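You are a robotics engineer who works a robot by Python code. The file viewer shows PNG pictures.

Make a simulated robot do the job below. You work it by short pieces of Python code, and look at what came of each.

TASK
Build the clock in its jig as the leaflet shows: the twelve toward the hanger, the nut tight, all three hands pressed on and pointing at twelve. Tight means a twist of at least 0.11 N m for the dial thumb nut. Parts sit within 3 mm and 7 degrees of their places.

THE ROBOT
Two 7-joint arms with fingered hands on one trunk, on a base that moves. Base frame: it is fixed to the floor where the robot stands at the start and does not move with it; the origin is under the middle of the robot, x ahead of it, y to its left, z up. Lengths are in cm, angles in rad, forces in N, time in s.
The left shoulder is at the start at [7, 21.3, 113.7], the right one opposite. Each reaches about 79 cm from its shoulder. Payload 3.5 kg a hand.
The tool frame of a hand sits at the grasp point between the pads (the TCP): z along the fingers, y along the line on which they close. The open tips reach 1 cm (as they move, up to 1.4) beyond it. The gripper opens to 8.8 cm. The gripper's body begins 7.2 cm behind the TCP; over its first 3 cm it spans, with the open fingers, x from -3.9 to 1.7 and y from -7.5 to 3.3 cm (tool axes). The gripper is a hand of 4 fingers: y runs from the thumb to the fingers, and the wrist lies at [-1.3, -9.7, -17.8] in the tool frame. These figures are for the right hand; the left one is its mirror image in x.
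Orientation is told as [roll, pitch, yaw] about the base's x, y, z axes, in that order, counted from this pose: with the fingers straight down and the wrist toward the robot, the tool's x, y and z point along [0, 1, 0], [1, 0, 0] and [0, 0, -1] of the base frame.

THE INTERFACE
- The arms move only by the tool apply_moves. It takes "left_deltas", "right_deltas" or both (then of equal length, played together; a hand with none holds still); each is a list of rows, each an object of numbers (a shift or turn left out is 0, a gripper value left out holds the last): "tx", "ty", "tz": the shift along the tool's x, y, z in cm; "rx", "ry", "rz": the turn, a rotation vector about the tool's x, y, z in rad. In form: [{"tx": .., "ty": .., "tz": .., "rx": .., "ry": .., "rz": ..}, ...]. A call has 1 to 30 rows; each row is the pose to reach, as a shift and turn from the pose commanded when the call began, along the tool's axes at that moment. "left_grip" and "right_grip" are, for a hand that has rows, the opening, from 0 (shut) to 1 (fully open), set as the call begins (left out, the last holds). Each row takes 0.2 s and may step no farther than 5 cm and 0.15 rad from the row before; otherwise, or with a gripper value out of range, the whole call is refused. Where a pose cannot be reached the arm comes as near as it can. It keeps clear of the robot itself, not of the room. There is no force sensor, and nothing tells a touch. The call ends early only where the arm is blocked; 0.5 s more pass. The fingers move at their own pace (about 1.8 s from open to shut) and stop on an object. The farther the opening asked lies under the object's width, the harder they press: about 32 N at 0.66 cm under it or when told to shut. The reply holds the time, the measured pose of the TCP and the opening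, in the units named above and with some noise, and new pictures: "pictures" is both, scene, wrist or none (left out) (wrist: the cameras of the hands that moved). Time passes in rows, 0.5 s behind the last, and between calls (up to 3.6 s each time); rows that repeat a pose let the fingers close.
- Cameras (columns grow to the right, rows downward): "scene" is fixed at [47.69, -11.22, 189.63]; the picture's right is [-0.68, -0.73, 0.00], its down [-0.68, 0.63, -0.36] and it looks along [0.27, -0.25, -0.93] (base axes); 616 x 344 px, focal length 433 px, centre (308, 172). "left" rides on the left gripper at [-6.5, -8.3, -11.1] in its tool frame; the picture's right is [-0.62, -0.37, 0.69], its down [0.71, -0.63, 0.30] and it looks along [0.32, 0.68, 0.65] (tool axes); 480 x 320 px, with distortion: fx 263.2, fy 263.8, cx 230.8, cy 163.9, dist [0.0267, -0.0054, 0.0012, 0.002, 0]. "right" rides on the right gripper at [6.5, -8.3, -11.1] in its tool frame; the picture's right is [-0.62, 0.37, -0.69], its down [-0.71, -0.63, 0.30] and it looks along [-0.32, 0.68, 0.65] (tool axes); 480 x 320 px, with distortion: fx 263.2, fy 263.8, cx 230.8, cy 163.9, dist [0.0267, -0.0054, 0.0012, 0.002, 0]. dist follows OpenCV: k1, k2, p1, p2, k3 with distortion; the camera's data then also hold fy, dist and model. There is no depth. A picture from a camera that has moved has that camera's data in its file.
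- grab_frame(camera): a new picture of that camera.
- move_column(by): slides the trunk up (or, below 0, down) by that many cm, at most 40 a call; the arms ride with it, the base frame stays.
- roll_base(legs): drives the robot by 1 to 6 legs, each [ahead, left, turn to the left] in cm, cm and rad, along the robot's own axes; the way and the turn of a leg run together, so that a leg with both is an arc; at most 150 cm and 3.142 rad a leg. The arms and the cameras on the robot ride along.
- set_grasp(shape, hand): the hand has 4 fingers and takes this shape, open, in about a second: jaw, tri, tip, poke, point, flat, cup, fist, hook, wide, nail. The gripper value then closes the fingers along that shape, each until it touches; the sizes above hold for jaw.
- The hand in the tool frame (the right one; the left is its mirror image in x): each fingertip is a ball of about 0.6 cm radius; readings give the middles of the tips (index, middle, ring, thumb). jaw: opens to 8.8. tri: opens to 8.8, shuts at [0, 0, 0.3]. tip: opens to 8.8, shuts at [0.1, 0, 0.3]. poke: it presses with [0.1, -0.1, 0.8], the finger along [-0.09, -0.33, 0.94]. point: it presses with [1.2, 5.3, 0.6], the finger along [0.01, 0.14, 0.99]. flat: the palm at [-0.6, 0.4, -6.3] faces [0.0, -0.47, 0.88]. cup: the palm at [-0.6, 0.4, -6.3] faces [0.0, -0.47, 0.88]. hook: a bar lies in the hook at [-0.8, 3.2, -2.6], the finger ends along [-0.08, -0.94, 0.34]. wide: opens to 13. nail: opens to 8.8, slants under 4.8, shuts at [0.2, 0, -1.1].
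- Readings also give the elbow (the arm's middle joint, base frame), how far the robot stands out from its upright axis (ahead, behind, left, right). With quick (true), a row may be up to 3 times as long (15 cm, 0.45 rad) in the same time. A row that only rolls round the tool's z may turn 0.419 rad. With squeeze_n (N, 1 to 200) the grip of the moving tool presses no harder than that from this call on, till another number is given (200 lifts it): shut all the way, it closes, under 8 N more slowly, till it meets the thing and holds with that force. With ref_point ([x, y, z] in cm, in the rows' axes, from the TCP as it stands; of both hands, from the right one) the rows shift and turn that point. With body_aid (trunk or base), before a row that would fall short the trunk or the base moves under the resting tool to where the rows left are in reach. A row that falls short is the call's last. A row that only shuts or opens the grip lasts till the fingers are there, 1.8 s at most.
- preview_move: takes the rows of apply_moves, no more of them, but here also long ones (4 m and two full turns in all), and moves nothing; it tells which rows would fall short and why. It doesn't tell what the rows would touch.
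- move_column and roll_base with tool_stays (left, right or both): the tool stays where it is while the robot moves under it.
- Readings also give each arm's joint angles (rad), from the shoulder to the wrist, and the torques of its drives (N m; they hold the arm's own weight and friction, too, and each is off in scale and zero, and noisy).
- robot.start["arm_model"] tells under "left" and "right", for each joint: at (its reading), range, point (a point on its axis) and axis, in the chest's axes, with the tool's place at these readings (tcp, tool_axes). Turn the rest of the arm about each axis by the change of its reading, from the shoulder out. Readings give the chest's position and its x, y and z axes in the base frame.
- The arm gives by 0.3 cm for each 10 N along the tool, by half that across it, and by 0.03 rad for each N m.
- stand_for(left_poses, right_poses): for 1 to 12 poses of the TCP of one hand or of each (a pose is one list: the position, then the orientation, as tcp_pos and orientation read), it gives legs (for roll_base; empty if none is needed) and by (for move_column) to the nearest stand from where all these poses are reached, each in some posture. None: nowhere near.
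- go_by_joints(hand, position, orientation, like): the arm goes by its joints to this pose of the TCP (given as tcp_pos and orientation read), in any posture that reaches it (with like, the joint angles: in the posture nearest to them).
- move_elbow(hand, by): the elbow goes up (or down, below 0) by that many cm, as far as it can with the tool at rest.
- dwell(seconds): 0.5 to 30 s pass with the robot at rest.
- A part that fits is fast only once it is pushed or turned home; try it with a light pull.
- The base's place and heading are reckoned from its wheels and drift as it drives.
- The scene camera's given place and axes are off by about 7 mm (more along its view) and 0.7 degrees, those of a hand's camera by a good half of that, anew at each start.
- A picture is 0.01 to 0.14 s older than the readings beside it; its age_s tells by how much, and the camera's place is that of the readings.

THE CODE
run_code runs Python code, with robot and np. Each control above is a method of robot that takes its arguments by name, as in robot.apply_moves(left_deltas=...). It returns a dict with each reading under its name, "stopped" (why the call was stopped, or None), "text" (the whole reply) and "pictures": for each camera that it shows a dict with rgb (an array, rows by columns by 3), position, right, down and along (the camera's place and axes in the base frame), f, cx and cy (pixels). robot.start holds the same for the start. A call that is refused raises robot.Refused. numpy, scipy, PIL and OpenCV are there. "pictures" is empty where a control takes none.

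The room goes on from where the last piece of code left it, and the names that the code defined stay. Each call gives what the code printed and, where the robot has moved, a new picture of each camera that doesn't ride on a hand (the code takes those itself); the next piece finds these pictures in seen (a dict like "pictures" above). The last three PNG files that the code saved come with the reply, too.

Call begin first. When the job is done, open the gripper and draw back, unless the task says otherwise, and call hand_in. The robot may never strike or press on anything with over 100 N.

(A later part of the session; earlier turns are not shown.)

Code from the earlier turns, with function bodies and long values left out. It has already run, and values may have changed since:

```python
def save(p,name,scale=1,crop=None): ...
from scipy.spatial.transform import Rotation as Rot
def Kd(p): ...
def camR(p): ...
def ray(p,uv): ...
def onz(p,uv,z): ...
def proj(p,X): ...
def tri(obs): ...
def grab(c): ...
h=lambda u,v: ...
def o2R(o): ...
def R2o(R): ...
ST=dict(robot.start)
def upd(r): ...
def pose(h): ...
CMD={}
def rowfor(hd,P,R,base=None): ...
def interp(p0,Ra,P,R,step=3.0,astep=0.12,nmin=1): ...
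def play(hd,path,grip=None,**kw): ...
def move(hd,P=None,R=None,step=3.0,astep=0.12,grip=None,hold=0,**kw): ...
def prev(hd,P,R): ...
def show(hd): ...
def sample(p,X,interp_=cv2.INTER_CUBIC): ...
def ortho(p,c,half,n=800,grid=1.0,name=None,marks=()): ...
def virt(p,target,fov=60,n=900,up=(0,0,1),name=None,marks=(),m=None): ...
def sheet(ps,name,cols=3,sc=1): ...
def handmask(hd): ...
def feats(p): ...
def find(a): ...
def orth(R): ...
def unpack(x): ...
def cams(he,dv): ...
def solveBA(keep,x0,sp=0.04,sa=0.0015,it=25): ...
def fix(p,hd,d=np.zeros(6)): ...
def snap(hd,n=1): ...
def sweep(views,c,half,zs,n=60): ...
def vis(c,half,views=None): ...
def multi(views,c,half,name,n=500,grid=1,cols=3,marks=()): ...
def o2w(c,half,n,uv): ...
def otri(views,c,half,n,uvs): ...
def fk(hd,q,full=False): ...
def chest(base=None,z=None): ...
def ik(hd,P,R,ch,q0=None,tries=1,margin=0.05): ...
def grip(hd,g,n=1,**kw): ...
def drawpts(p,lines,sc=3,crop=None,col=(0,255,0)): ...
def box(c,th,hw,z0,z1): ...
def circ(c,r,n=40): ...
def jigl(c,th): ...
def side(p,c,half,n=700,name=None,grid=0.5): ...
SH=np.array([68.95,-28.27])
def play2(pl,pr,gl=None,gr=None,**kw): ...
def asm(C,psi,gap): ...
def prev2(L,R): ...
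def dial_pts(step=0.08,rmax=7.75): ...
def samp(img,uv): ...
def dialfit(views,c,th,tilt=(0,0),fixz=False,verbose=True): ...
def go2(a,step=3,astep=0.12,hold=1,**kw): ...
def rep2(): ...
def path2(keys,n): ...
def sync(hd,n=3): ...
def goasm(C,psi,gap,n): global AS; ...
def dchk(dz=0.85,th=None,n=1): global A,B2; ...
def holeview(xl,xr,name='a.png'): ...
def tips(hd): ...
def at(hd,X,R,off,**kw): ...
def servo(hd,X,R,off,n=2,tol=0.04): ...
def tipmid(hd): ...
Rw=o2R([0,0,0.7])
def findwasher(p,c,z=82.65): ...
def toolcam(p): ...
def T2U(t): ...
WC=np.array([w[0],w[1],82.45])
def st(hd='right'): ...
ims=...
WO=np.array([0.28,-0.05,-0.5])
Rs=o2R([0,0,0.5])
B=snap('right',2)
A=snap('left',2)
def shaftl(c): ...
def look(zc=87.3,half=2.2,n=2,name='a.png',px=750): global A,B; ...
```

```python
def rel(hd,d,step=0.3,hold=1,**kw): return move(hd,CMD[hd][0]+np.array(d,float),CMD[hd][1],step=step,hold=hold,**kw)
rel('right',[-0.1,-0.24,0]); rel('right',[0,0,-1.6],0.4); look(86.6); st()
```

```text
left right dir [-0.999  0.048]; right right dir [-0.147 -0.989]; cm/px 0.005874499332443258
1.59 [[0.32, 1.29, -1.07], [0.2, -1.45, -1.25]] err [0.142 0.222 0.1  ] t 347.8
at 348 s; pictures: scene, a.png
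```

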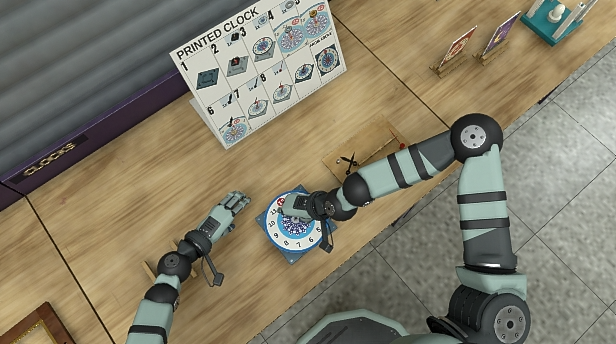

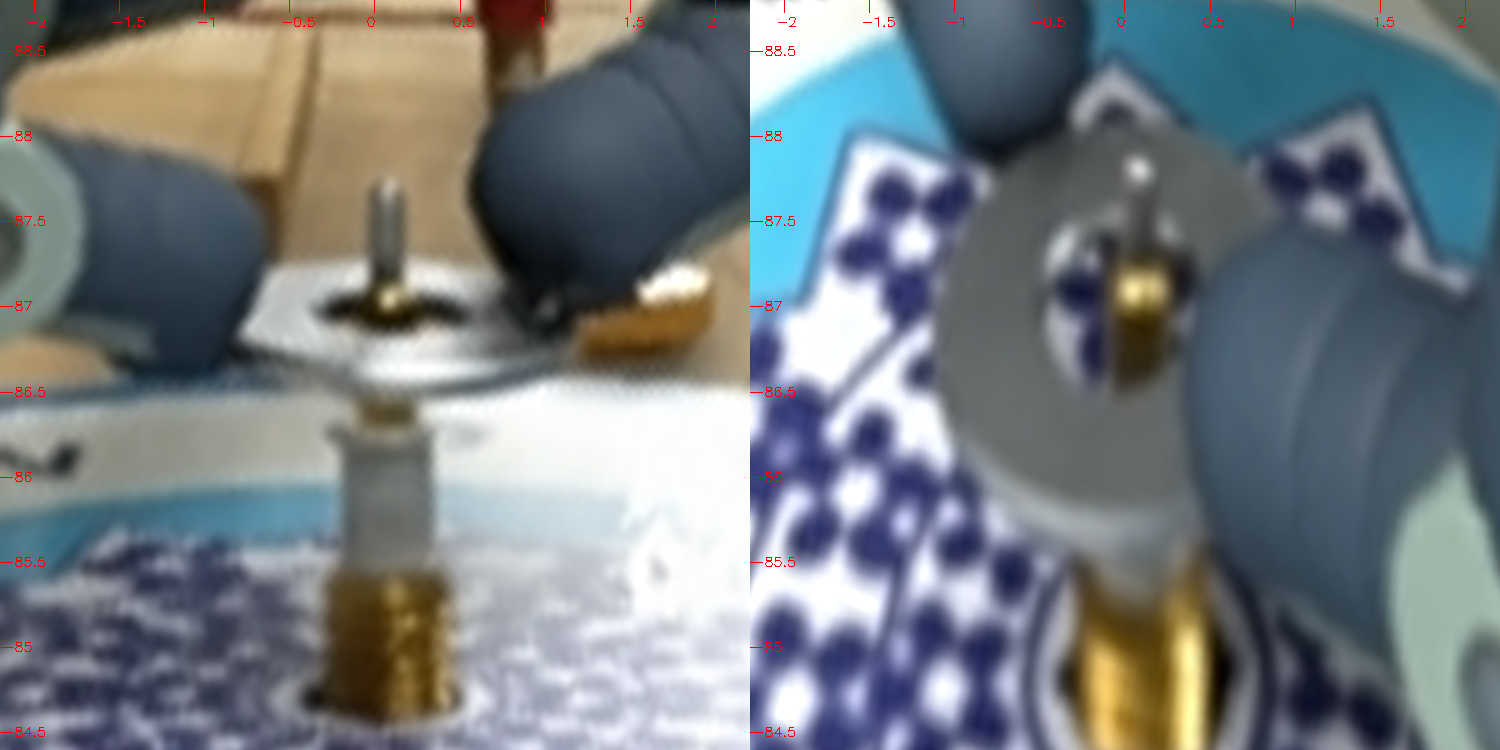

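```python
rel('right',[0.0,-0.11,-0.3]); rel('right',[0,0,-0.8],0.3); look(86.2); st()
```

```text
left right dir [-0.999  0.048]; right right dir [-0.14 -0.99]; cm/px 0.005874499332443258
1.59 [[0.32, 1.29, -1.07], [0.2, -1.45, -1.25]] err [0.002 0.332 0.12 ] t 350.6
at 351 s; pictures: scene, a.png
```

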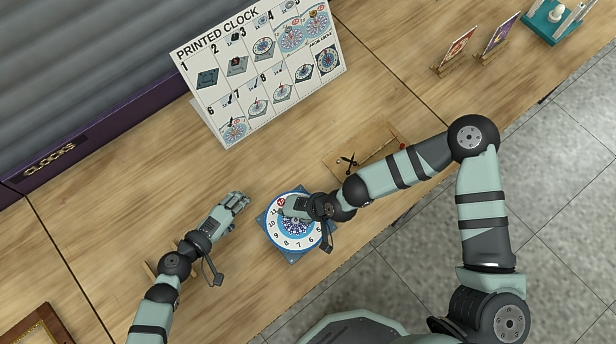

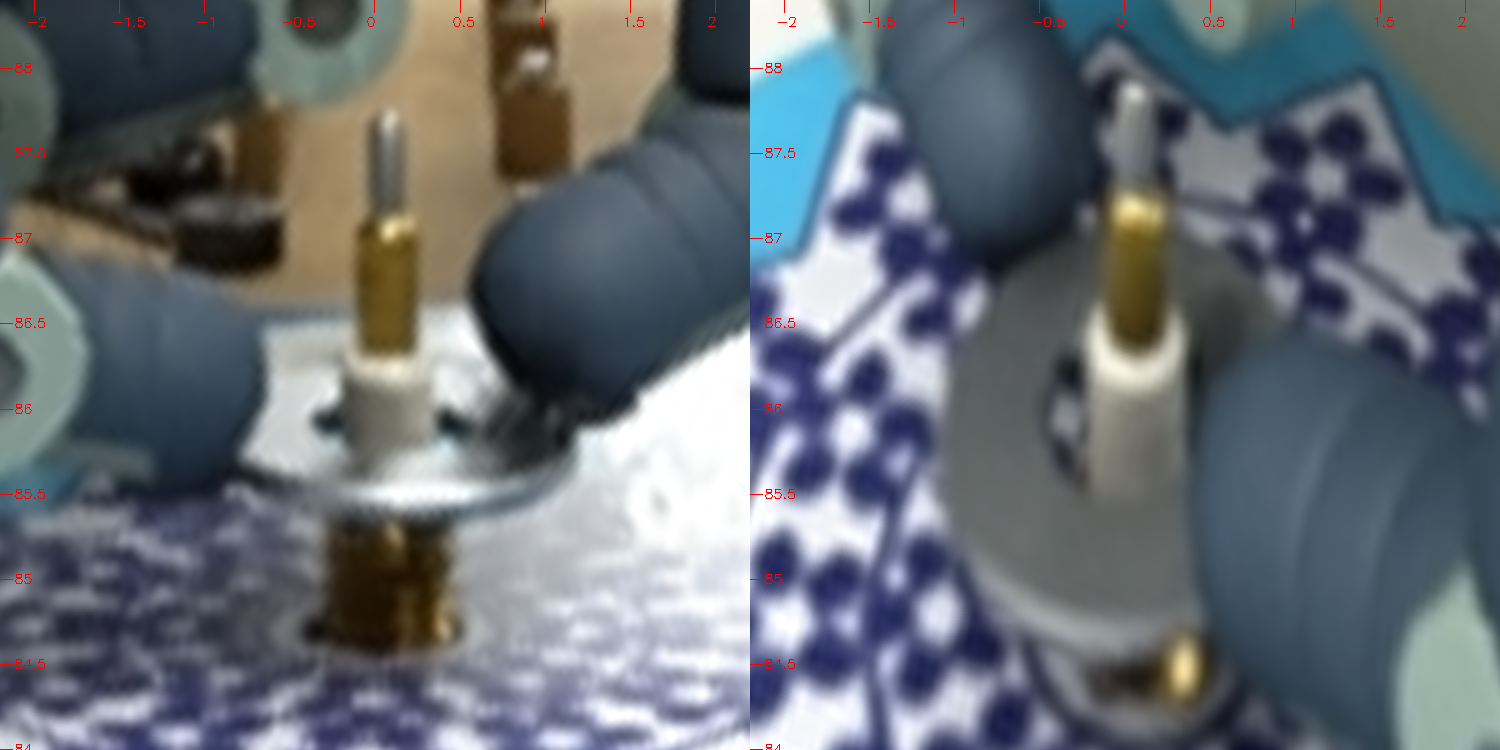

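```python
rel('right',[0.01,-0.05,-0.15]); rel('right',[0,0,-0.55],0.2); look(86.2); st()
```

```text
left right dir [-0.999  0.048]; right right dir [-0.135 -0.991]; cm/px 0.005874499332443258
1.59 [[0.32, 1.29, -1.07], [0.2, -1.45, -1.25]] err [ 0.072  0.262 -0.13 ] t 353.0
at 353 s; pictures: scene, a.png
```

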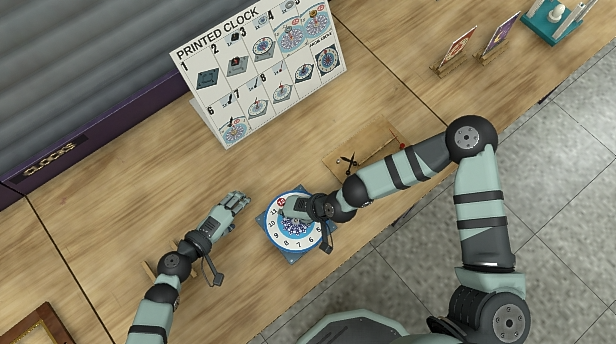

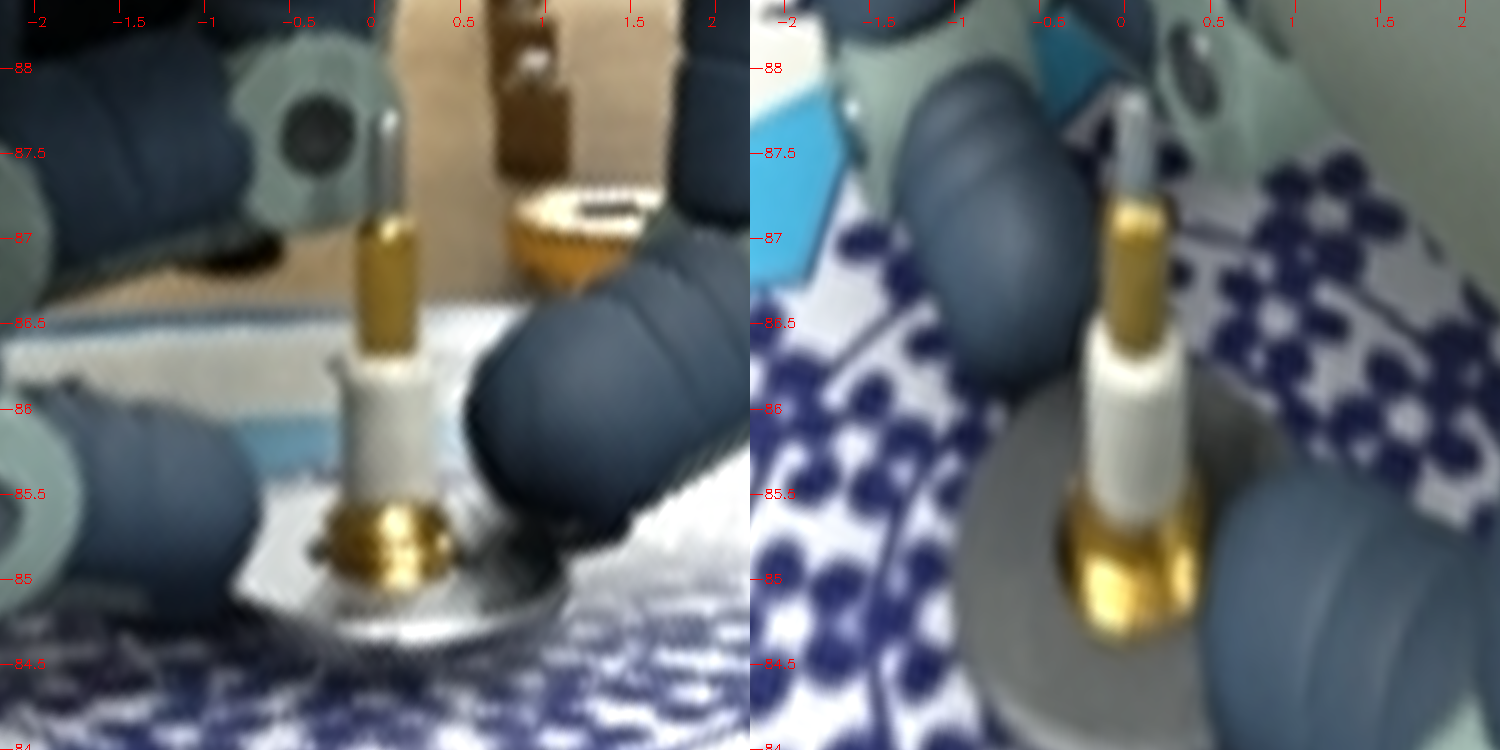

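```python
rel('right',[0,0,-0.08]); grip('right',0.36,3); st()
rel('right',-Rs[:,0]*0.2+[0,0,0.6],0.4,hold=0); rel('right',[0,0,4],1.0); look(86.2)
print(dialfit([A],[SH[0],SH[1],84.8],-0.087,verbose=False),dialfit([B],[SH[0],SH[1],84.8],-0.087,verbose=False))
```

```text
3.14 [[0.19, 2.22, -1.04], [0.09, -2.18, -1.27]] err [ 0.122  0.332 -0.11 ] t 355.1
left right dir [-0.999  0.048]; right right dir [-0.104 -0.995]; cm/px 0.005874499332443258
[ 70.112 -32.208  83.249  -0.054  -0.011  -0.109] [ 68.851 -28.428  84.814   0.003   0.004  -0.088]
at 358 s; pictures: scene, a.png
```

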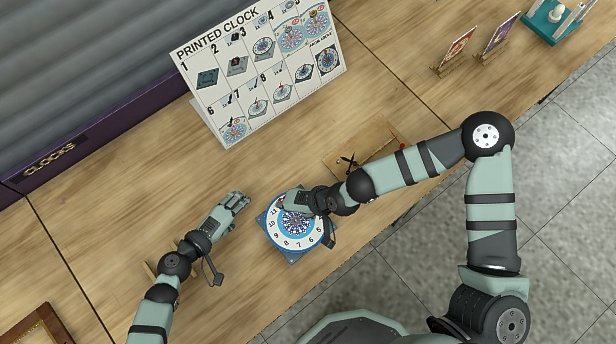

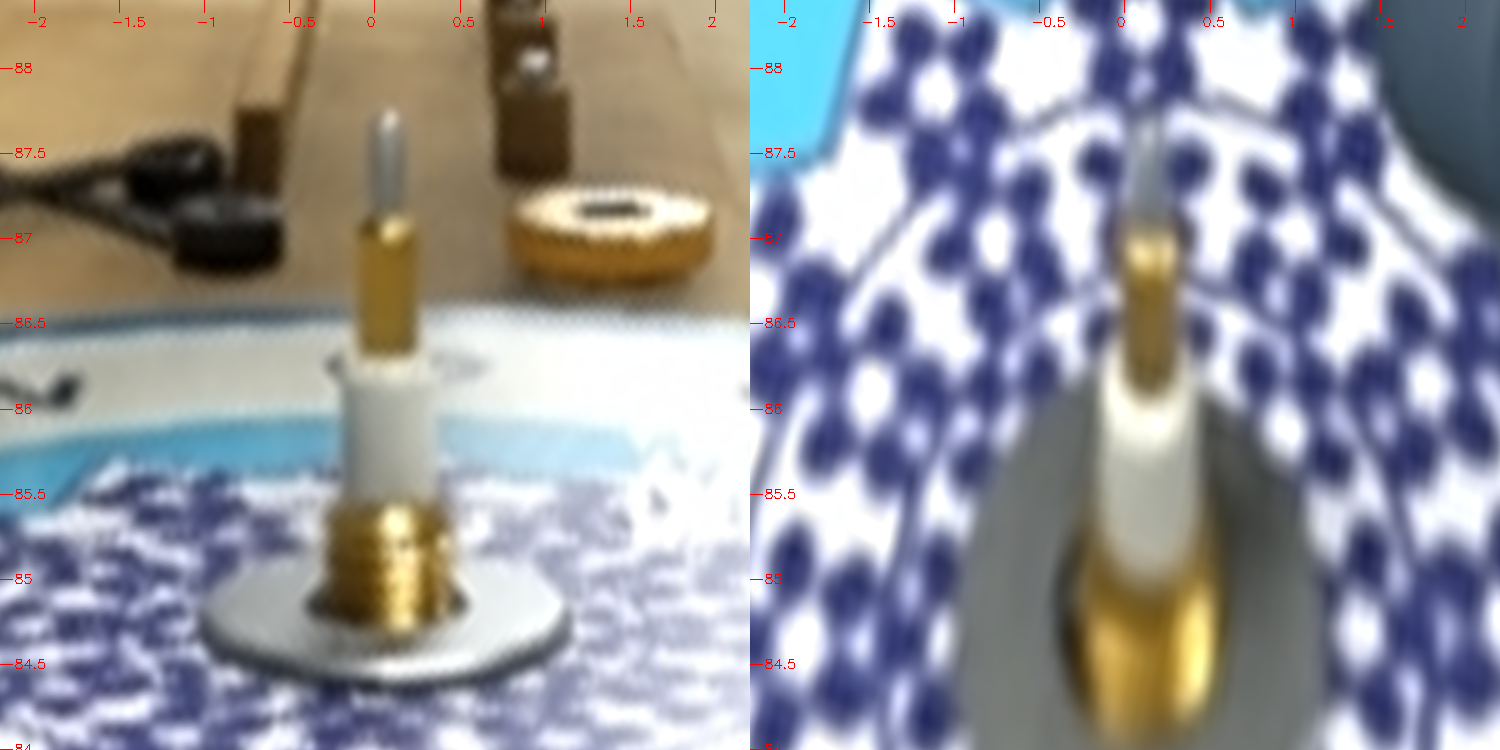

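```python
move('right',[66.5,-27,93],o2R([0,0,0.1]))
ims=[]
for shp in('tip','tri'):
    upd(robot.set_grasp(shape=shp,hand='right'))
    for g in(0.4,0.26,0.12):
        grip('right',g,5); print(shp,g,ST['right_opening'],ST['right_fingertips'])
    grip('right',0.26,3); move('right',[69.5,-27,89.8],o2R([0,0,0.1]),hold=1); A=snap('left',2); ims.append(virt(A,[69.5,-27,90],24,800,marks=tips('right'))['rgb']); move('right',[66.5,-27,93])
sheet(ims,'a.png',2)
```

```text
tip 0.4 3.58 [[-0.01, 2.45, 0.33], [-0.79, -0.22, -3.98], [-2.13, -0.6, -4.73], [0.01, -2.36, 0.28]]
tip 0.26 2.32 [[-0.04, 1.77, 0.28], [-0.67, -0.29, -3.82], [-2.1, -0.54, -4.59], [0.01, -1.77, 0.21]]
tip 0.12 0.77 [[0.14, 1.05, 0.36], [-0.68, -0.31, -4.01], [-2.09, -0.65, -4.69], [0.0, -1.25, 0.31]]
tri 0.4 3.5 [[0.73, 2.37, 0.41], [-0.75, 2.31, 0.34], [-2.09, -0.65, -4.69], [0.02, -2.56, 0.2]]
tri 0.26 2.32 [[0.62, 1.79, 0.34], [-0.67, 1.83, 0.36], [-2.09, -0.65, -4.69], [0.03, -1.86, 0.14]]
tri 0.12 1.21 [[0.72, 1.1, 0.28], [-0.67, 1.11, 0.31], [-2.14, -0.57, -4.62], [0.03, -1.24, 0.18]]
at 384 s; pictures: scene, a.png
```

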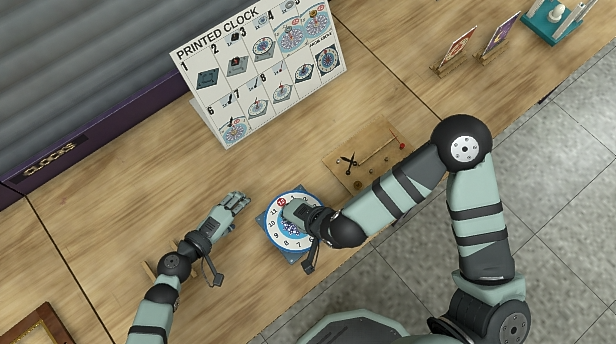

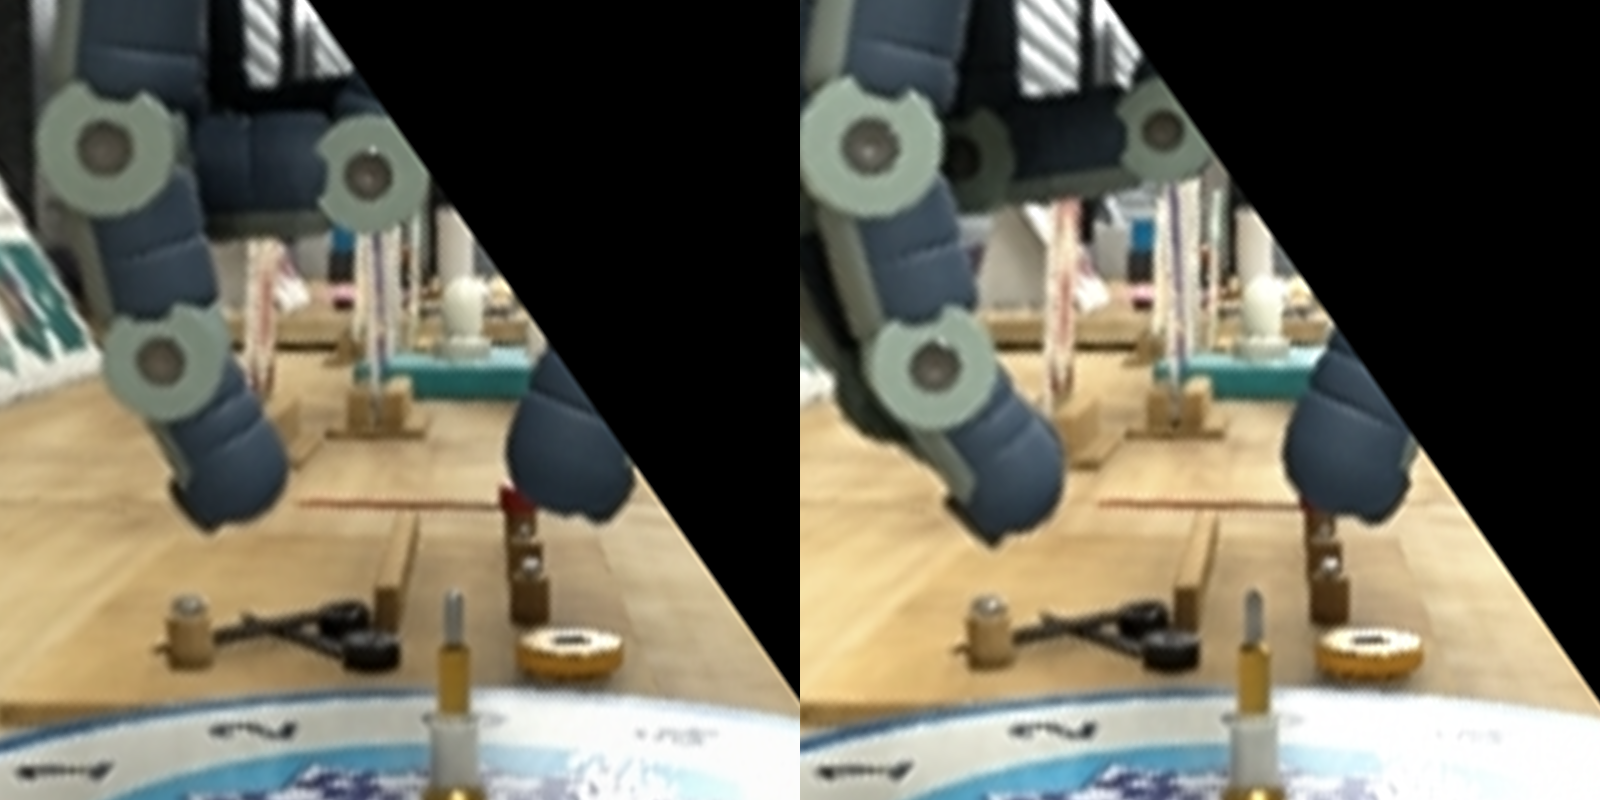

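```python
NC=np.array([65.45,-46.95,82.45])
def Rtri(yaw,p=0.05): return Rot.from_euler('z',yaw).as_matrix()@o2R([0,-p,0])
Rn=Rtri(0.5); TO=np.array([0.0,-0.05,0.28])
at('right',[65.5,-47,93],Rn,TO,grip=0.42); at('right',NC+[0,0,2.6],Rn,TO,step=2,hold=1); sync('right')
B=snap('right',2); print(tips('right'))
ortho(B,[NC[0],NC[1],83.05],3,700,0.5,'a.png',marks=[NC]);
```

```text
[[ 67.256 -44.797  85.192]
 [ 67.992 -45.945  85.213]
 [ 65.842 -48.827  89.949]
 [ 63.365 -47.778  85.113]]
at 390 s; pictures: scene, a.png
```

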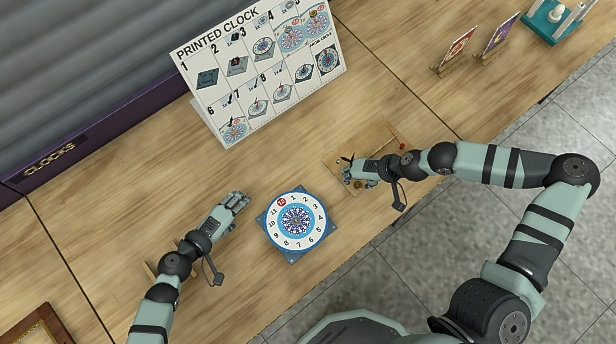

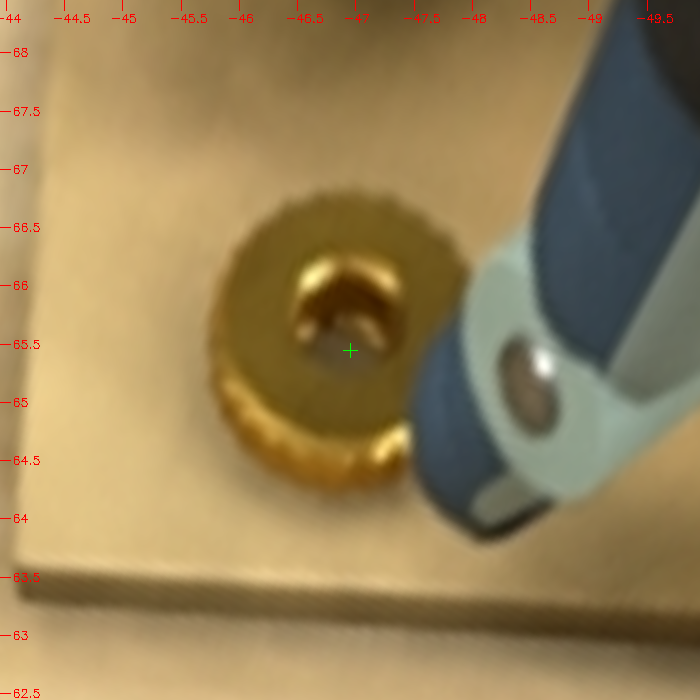

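```python
NC=np.array([65.65,-46.93,82.45]); Rn=Rtri(0.8)
at('right',NC+[0,0,2.2],Rn,TO,grip=0.37,hold=1); at('right',NC+[0,0,1.1],Rn,TO,step=0.4,hold=1); st()
at('right',NC+[0,0,0.62],Rn,TO,step=0.2,hold=1); st(); print(tips('right'))
B=snap('right',2); A=snap('left',2)
sheet([ortho(toolcam(B),[0,0,-0.42],3,700,0.5),drawpts(A,[],10,(NC+[0,0,1],700))],'a.png',2)
```

```text
3.33 [[0.65, 2.14, 0.32], [-0.03, -2.28, 0.28]] err [ 0.185  0.044 -0.052] t 392.1
3.36 [[0.65, 2.14, 0.32], [-0.03, -2.28, 0.28]] err [-0.045 -0.136  0.338] t 393.0
[[ 66.654 -45.036  83.483]
 [ 67.639 -45.945  83.54 ]
 [ 66.594 -49.1    88.281]
 [ 64.087 -48.693  83.287]]
at 394 s; pictures: scene, a.png
```

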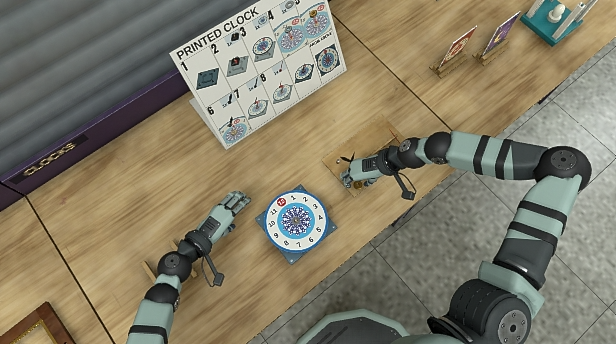

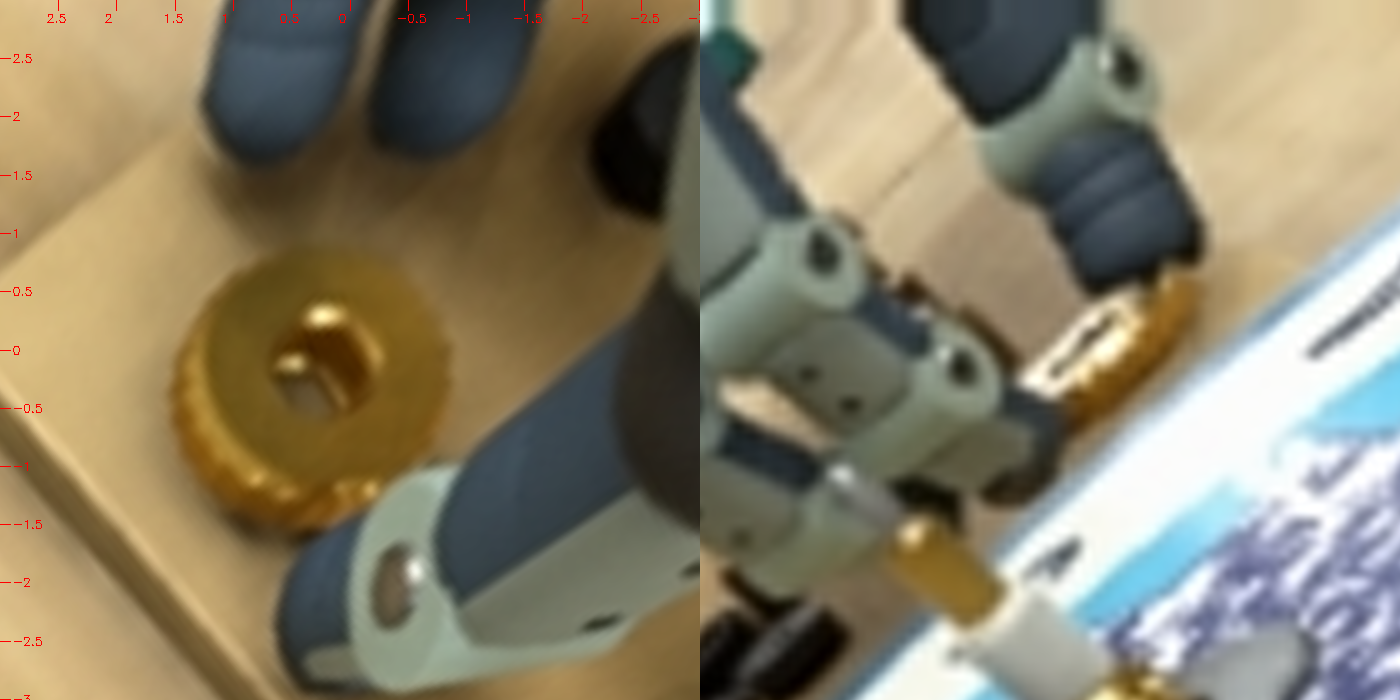

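```python
rel('right',[0,0,0.4]); Rn=Rtri(0.8,-0.01)
at('right',NC+[0,0,1.05]+Rn[:,0]*0.05,Rn,TO); at('right',NC+[0,0,0.6]+Rn[:,0]*0.05,Rn,TO,step=0.2,hold=1); st(); print(tips('right'))
grip('right',0,4,squeeze_n=5); st(); print(ST['right_fingertips'])
B=snap('right'); ims=[ortho(toolcam(B),[0,0,-0.45],3,600,0.5)]
rel('right',[0,0,0.6],0.15); st(); rel('right',[0,0,0.9],0.3); st()
B=snap('right',2); A=snap('left',2)
sheet(ims+[ortho(toolcam(B),[0,0,-0.45],3,600,0.5),drawpts(A,[],10,(NC+[0,0,2],600))],'a.png',3)
```

```text
3.33 [[0.7, 2.08, 0.32], [0.01, -2.33, 0.28]] err [0.049 0.047 0.261] t 396.6
[[ 66.632 -44.825  83.255]
 [ 67.698 -45.721  83.305]
 [ 66.874 -48.678  88.214]
 [ 64.08  -48.487  83.326]]
1.6 [[0.74, 1.4, 0.45], [0.01, -1.56, 0.2]] err [0.149 0.087 0.271] t 397.9
[[0.74, 1.4, 0.45], [-0.72, 1.29, 0.32], [-2.13, -0.52, -4.83], [0.01, -1.56, 0.2]]
1.45 [[0.68, 1.19, 0.28], [0.0, -1.14, 0.1]] err [ 0.059 -0.033 -0.099] t 399.5
1.41 [[0.68, 1.19, 0.28], [-0.02, -1.19, 0.16]] err [0.069 0.027 0.031] t 400.6
at 402 s; pictures: scene, a.png
```

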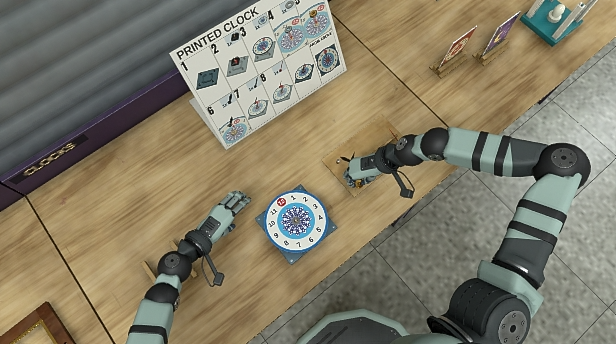

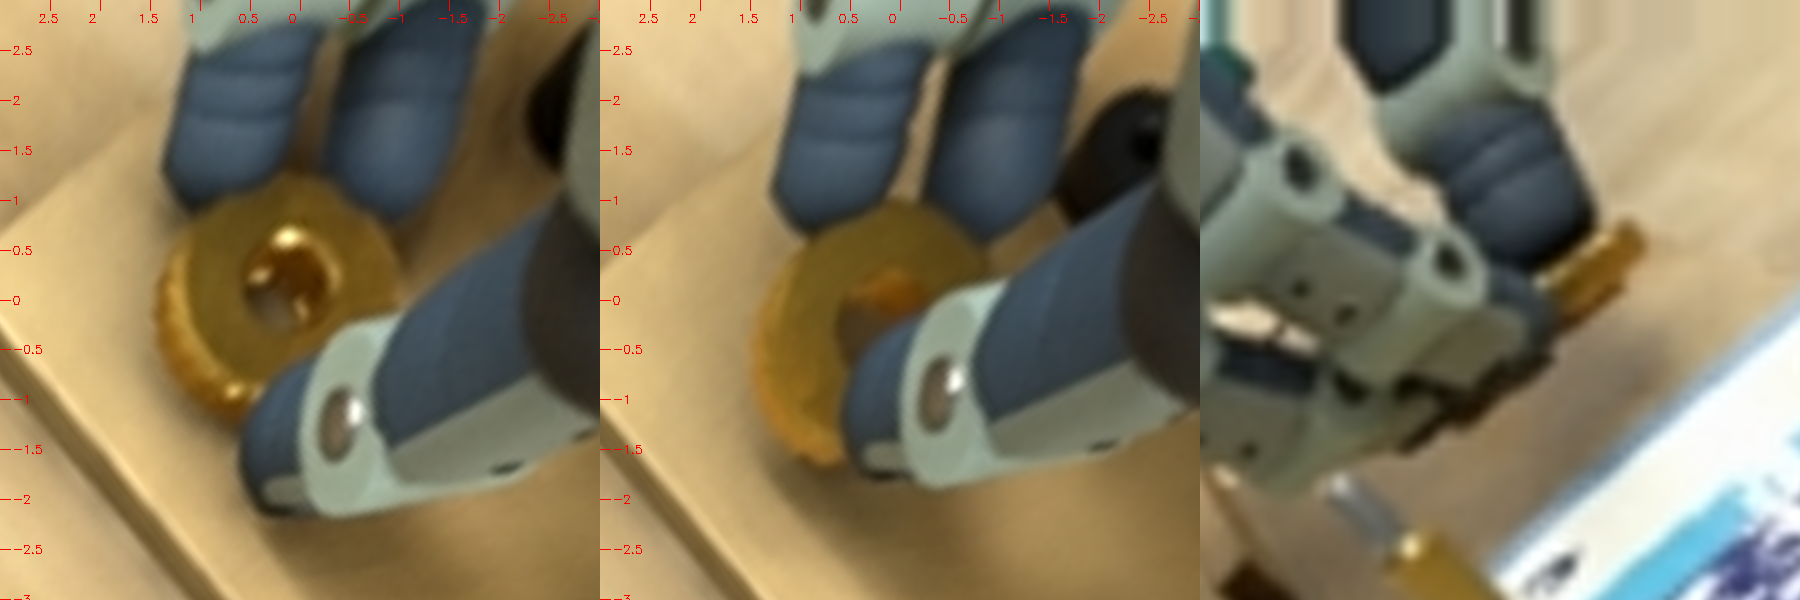

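```python
rel('right',[0,0,-1.2],0.2); grip('right',0.37,3); rel('right',[0,0,2.5],0.8)
B=snap('right',2); ortho(B,[NC[0],NC[1],83.08],3,700,0.5,'a.png',marks=[NC])
rel('right',[0,0,6],2); upd(robot.set_grasp(shape='nail',hand='right')); grip('right',0.36,5); st()
```

```text
3.2 [[0.07, 2.18, -1.11], [0.15, -2.18, -1.08]] err [0.049 0.067 0.001] t 411.4
at 411 s; pictures: scene, a.png
```

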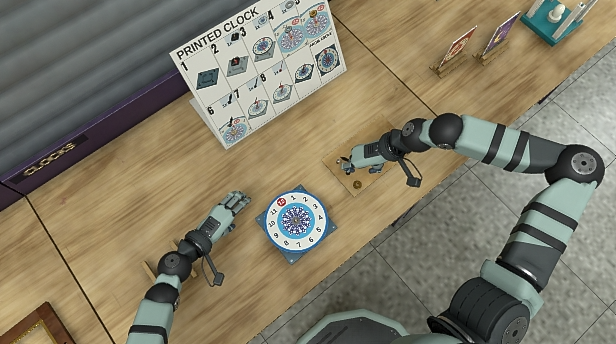

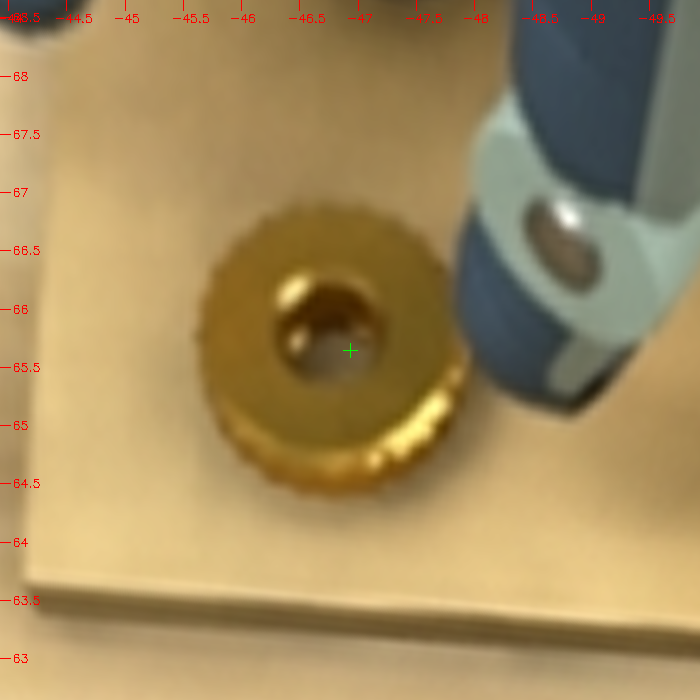

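```python
NC=np.array([65.78,-46.77,82.45]); Rn=o2R([0,0,0.8]); NO=np.array([0.17,0.0,-1.1])
at('right',NC+[0,0,2.4],Rn,NO,step=2,hold=1); at('right',NC+[0,0,1.2],Rn,NO,step=0.5,hold=1); at('right',NC+[0,0,0.55],Rn,NO,step=0.25,hold=1); st(); print(tips('right')[[0,3]])
B=snap('right',2); ortho(toolcam(B),[0,0,0.95],3,700,0.5,'a.png');
```

```text
3.2 [[0.07, 2.18, -1.11], [0.15, -2.18, -1.08]] err [ 0.078 -0.112  0.23 ] t 414.6
[[ 67.45  -45.386  83.236]
 [ 64.358 -48.461  83.215]]
at 415 s; pictures: scene, a.png
```

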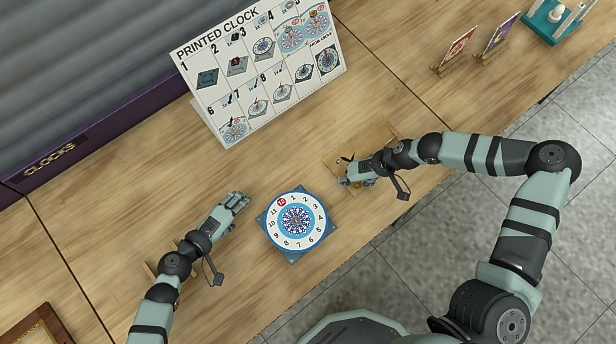

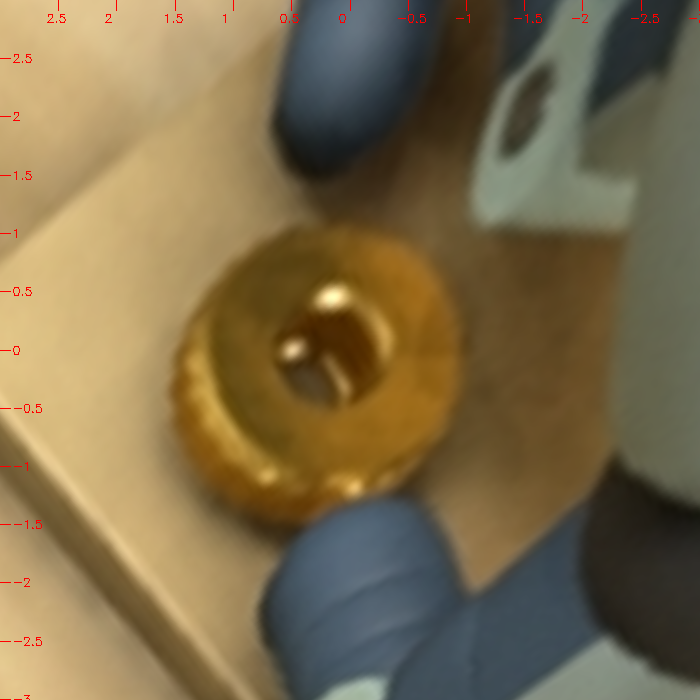

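```python
grip('right',0,4,squeeze_n=4); st()
B=snap('right'); ims=[ortho(toolcam(B),[0,0,0.95],3,600,0.5)]
rel('right',[0,0,0.6],0.15); st(); rel('right',[0,0,0.9],0.3); st()
B=snap('right',2); A=snap('left',2)
sheet(ims+[ortho(toolcam(B),[0,0,0.95],3,600,0.5),side(A,NC+[0,0,2],3,600)],'a.png',3)
```

```text
2.04 [[0.22, 1.47, -1.18], [0.2, -1.72, -1.23]] err [0.048 0.068 0.16 ] t 416.4
1.77 [[0.29, 1.37, -0.96], [0.22, -1.64, -1.03]] err [ 0.038 -0.062 -0.01 ] t 418.0
1.77 [[0.29, 1.37, -0.96], [0.22, -1.64, -1.03]] err [ 0.048 -0.052 -0.16 ] t 419.2
at 420 s; pictures: scene, a.png
```

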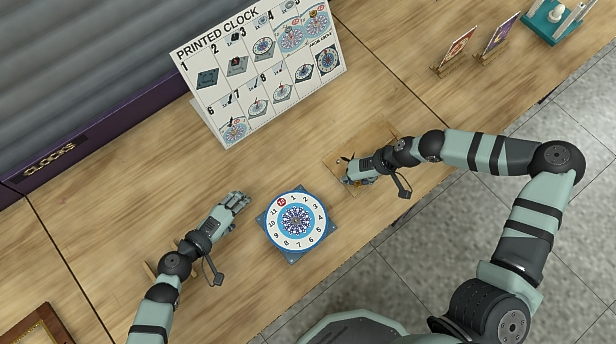

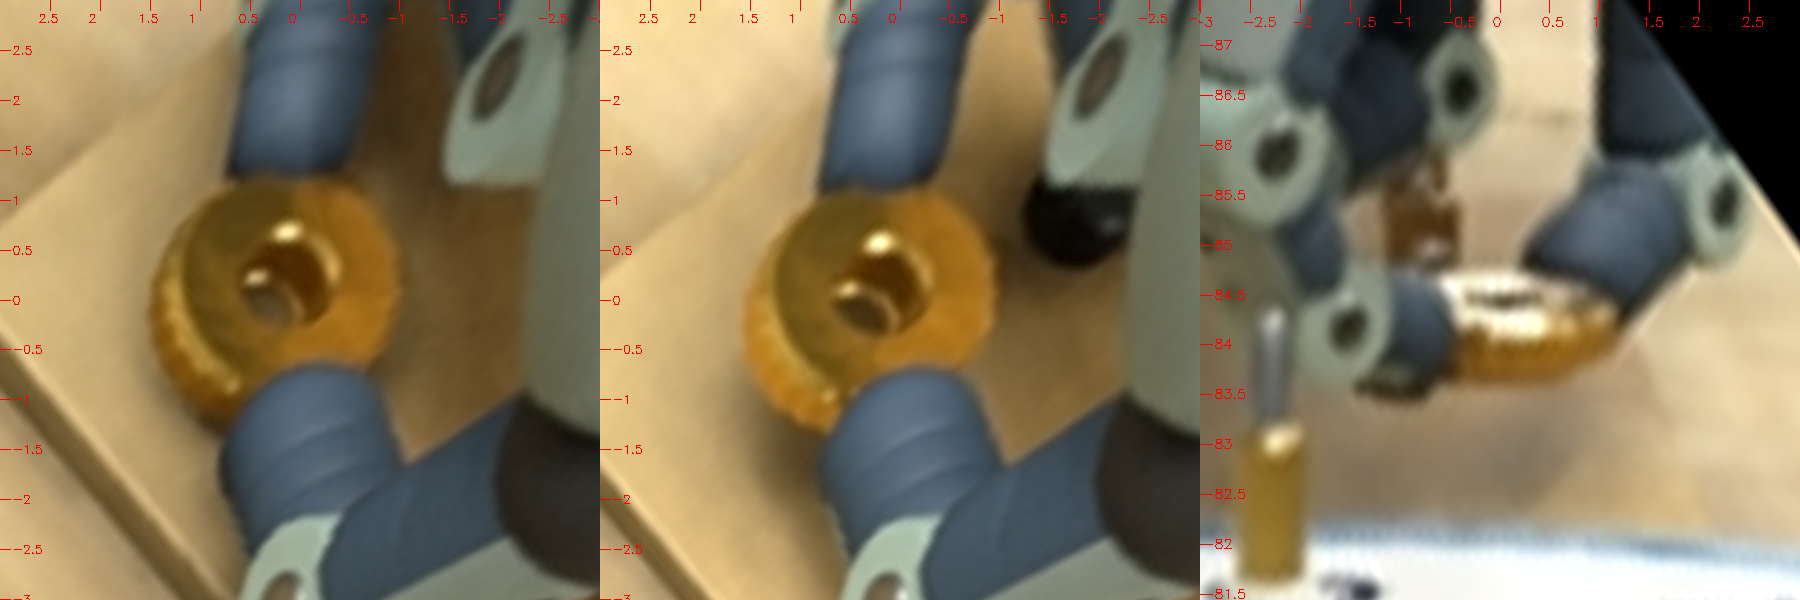

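```python
NB=np.array([0.16,0.0,-0.25])
at('right',[65.8,-46.8,89.6],Rn,NB,step=1.2); at('right',[SH[0],SH[1]-0.1,89.6],o2R([0,0,0.8]),NB,step=2,hold=1); st(); show('right')
def prevpath(hd,path): return robot.preview_move(**{hd+'_deltas':[rowfor(hd,*x) for x in path]})['text']
def ypose(X,yaw,off): R=o2R([0,0,yaw]); return np.array(X)-R@off,R
X=[SH[0],SH[1],85.6]
print(prevpath('right',[ypose(X,y,NB) for y in np.arange(0.8,2.3,0.1)])[:500])
print(prevpath('right',[ypose(X,y,NB) for y in np.arange(0.8,-1.7,-0.1)])[:500])
```

```text
1.77 [[0.29, 1.37, -0.96], [0.22, -1.64, -1.03]] err [ 0.015 -0.189 -0.24 ] t 424.8
right [69.08, -28.67, 89.11] [0.003, 0.005, 0.799] open 1.77 q [2.054, 0.757, 0.862, 2.068, 0.499, 0.101, -1.192] elb [48.87, -56.28, 122.77] t 424.8
every row is in reach
right fingertips at the last pose, as now bent (base frame): [[68.1, -27.2, 86.3], [69.8, -28.1, 89.9], [71.1, -27.2, 90.6], [69.9, -29.7, 86.4]]
every row is in reach
right fingertips at the last pose, as now bent (base frame): [[68.9, -29.7, 86.3], [68.1, -28.0, 89.9], [66.6, -27.9, 90.6], [69.0, -26.6, 86.4]]
at 425 s; pictures: scene
```

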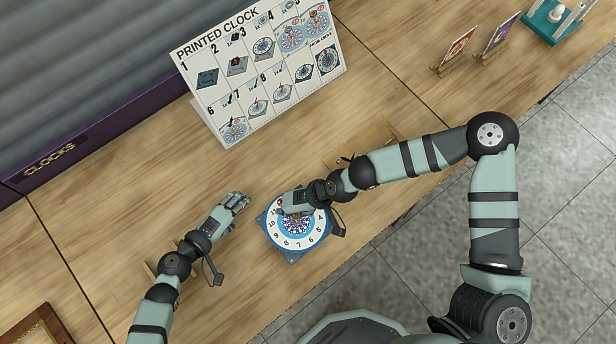

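```python
Rs=o2R([0,0,0.6]); at('right',[SH[0]-0.05,SH[1]-0.05,89.0],Rs,NB,step=0.5); at('right',[SH[0]-0.05,SH[1]-0.05,88.3],Rs,NB,step=0.3,hold=1); look(87.6); st()
```

```text
left right dir [-0.999  0.052]; right right dir [-0.046 -0.999]; cm/px 0.005874499332443258
1.77 [[0.29, 1.37, -0.96], [0.22, -1.64, -1.03]] err [-0.    -0.118 -0.12 ] t 427.5
at 428 s; pictures: scene, a.png
```

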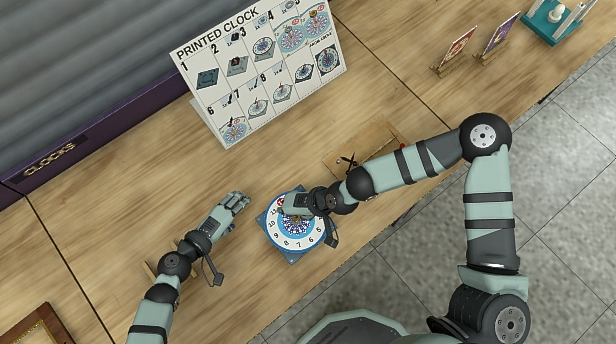

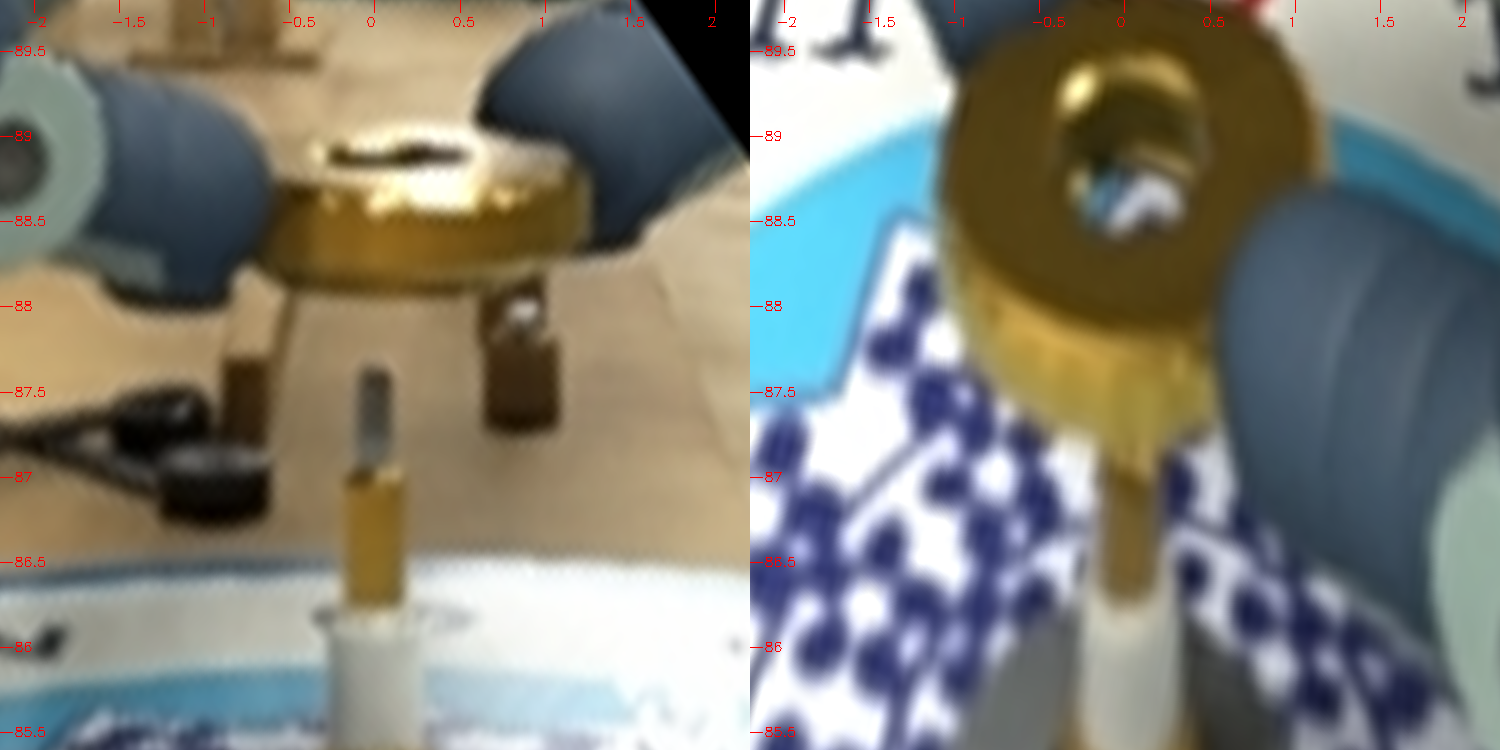

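```python
rel('right',[0.12,0.01,-0.3]); rel('right',[0,0,-1.3],0.3); look(86.6); st()
```

```text
left right dir [-0.999  0.052]; right right dir [-0.044 -0.999]; cm/px 0.005874499332443258
1.77 [[0.29, 1.37, -0.96], [0.22, -1.64, -1.03]] err [ 0.06  -0.078 -0.07 ] t 430.7
at 431 s; pictures: scene, a.png
```

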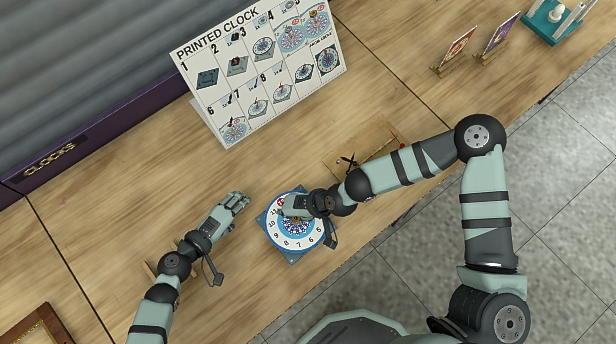

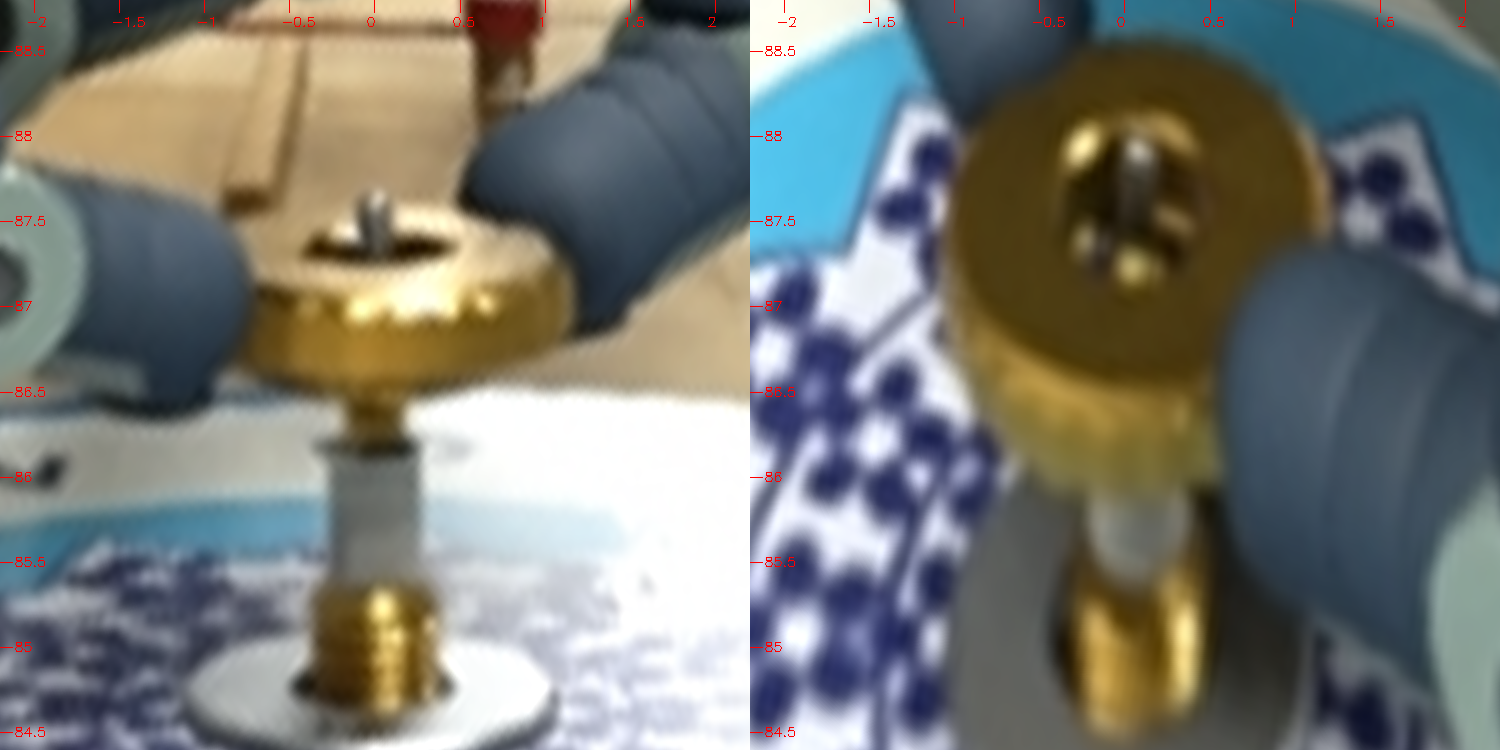

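```python
rel('right',[0.02,0,-1.15],0.25); st(); look(86.2,name='b.png'); rel('right',[0,0,-0.4],0.1); st(); look(86.2)
```

```text
1.77 [[0.29, 1.37, -0.96], [0.22, -1.64, -1.03]] err [-0.12  -0.108 -0.08 ] t 432.0
left right dir [-0.999  0.052]; right right dir [-0.056 -0.998]; cm/px 0.005874499332443258
1.76 [[0.29, 1.37, -0.96], [0.22, -1.64, -1.03]] err [0.01  0.042 0.01 ] t 434.4
left right dir [-0.999  0.051]; right right dir [-0.049 -0.999]; cm/px 0.005874499332443258
at 435 s; pictures: scene, b.png, a.png
```

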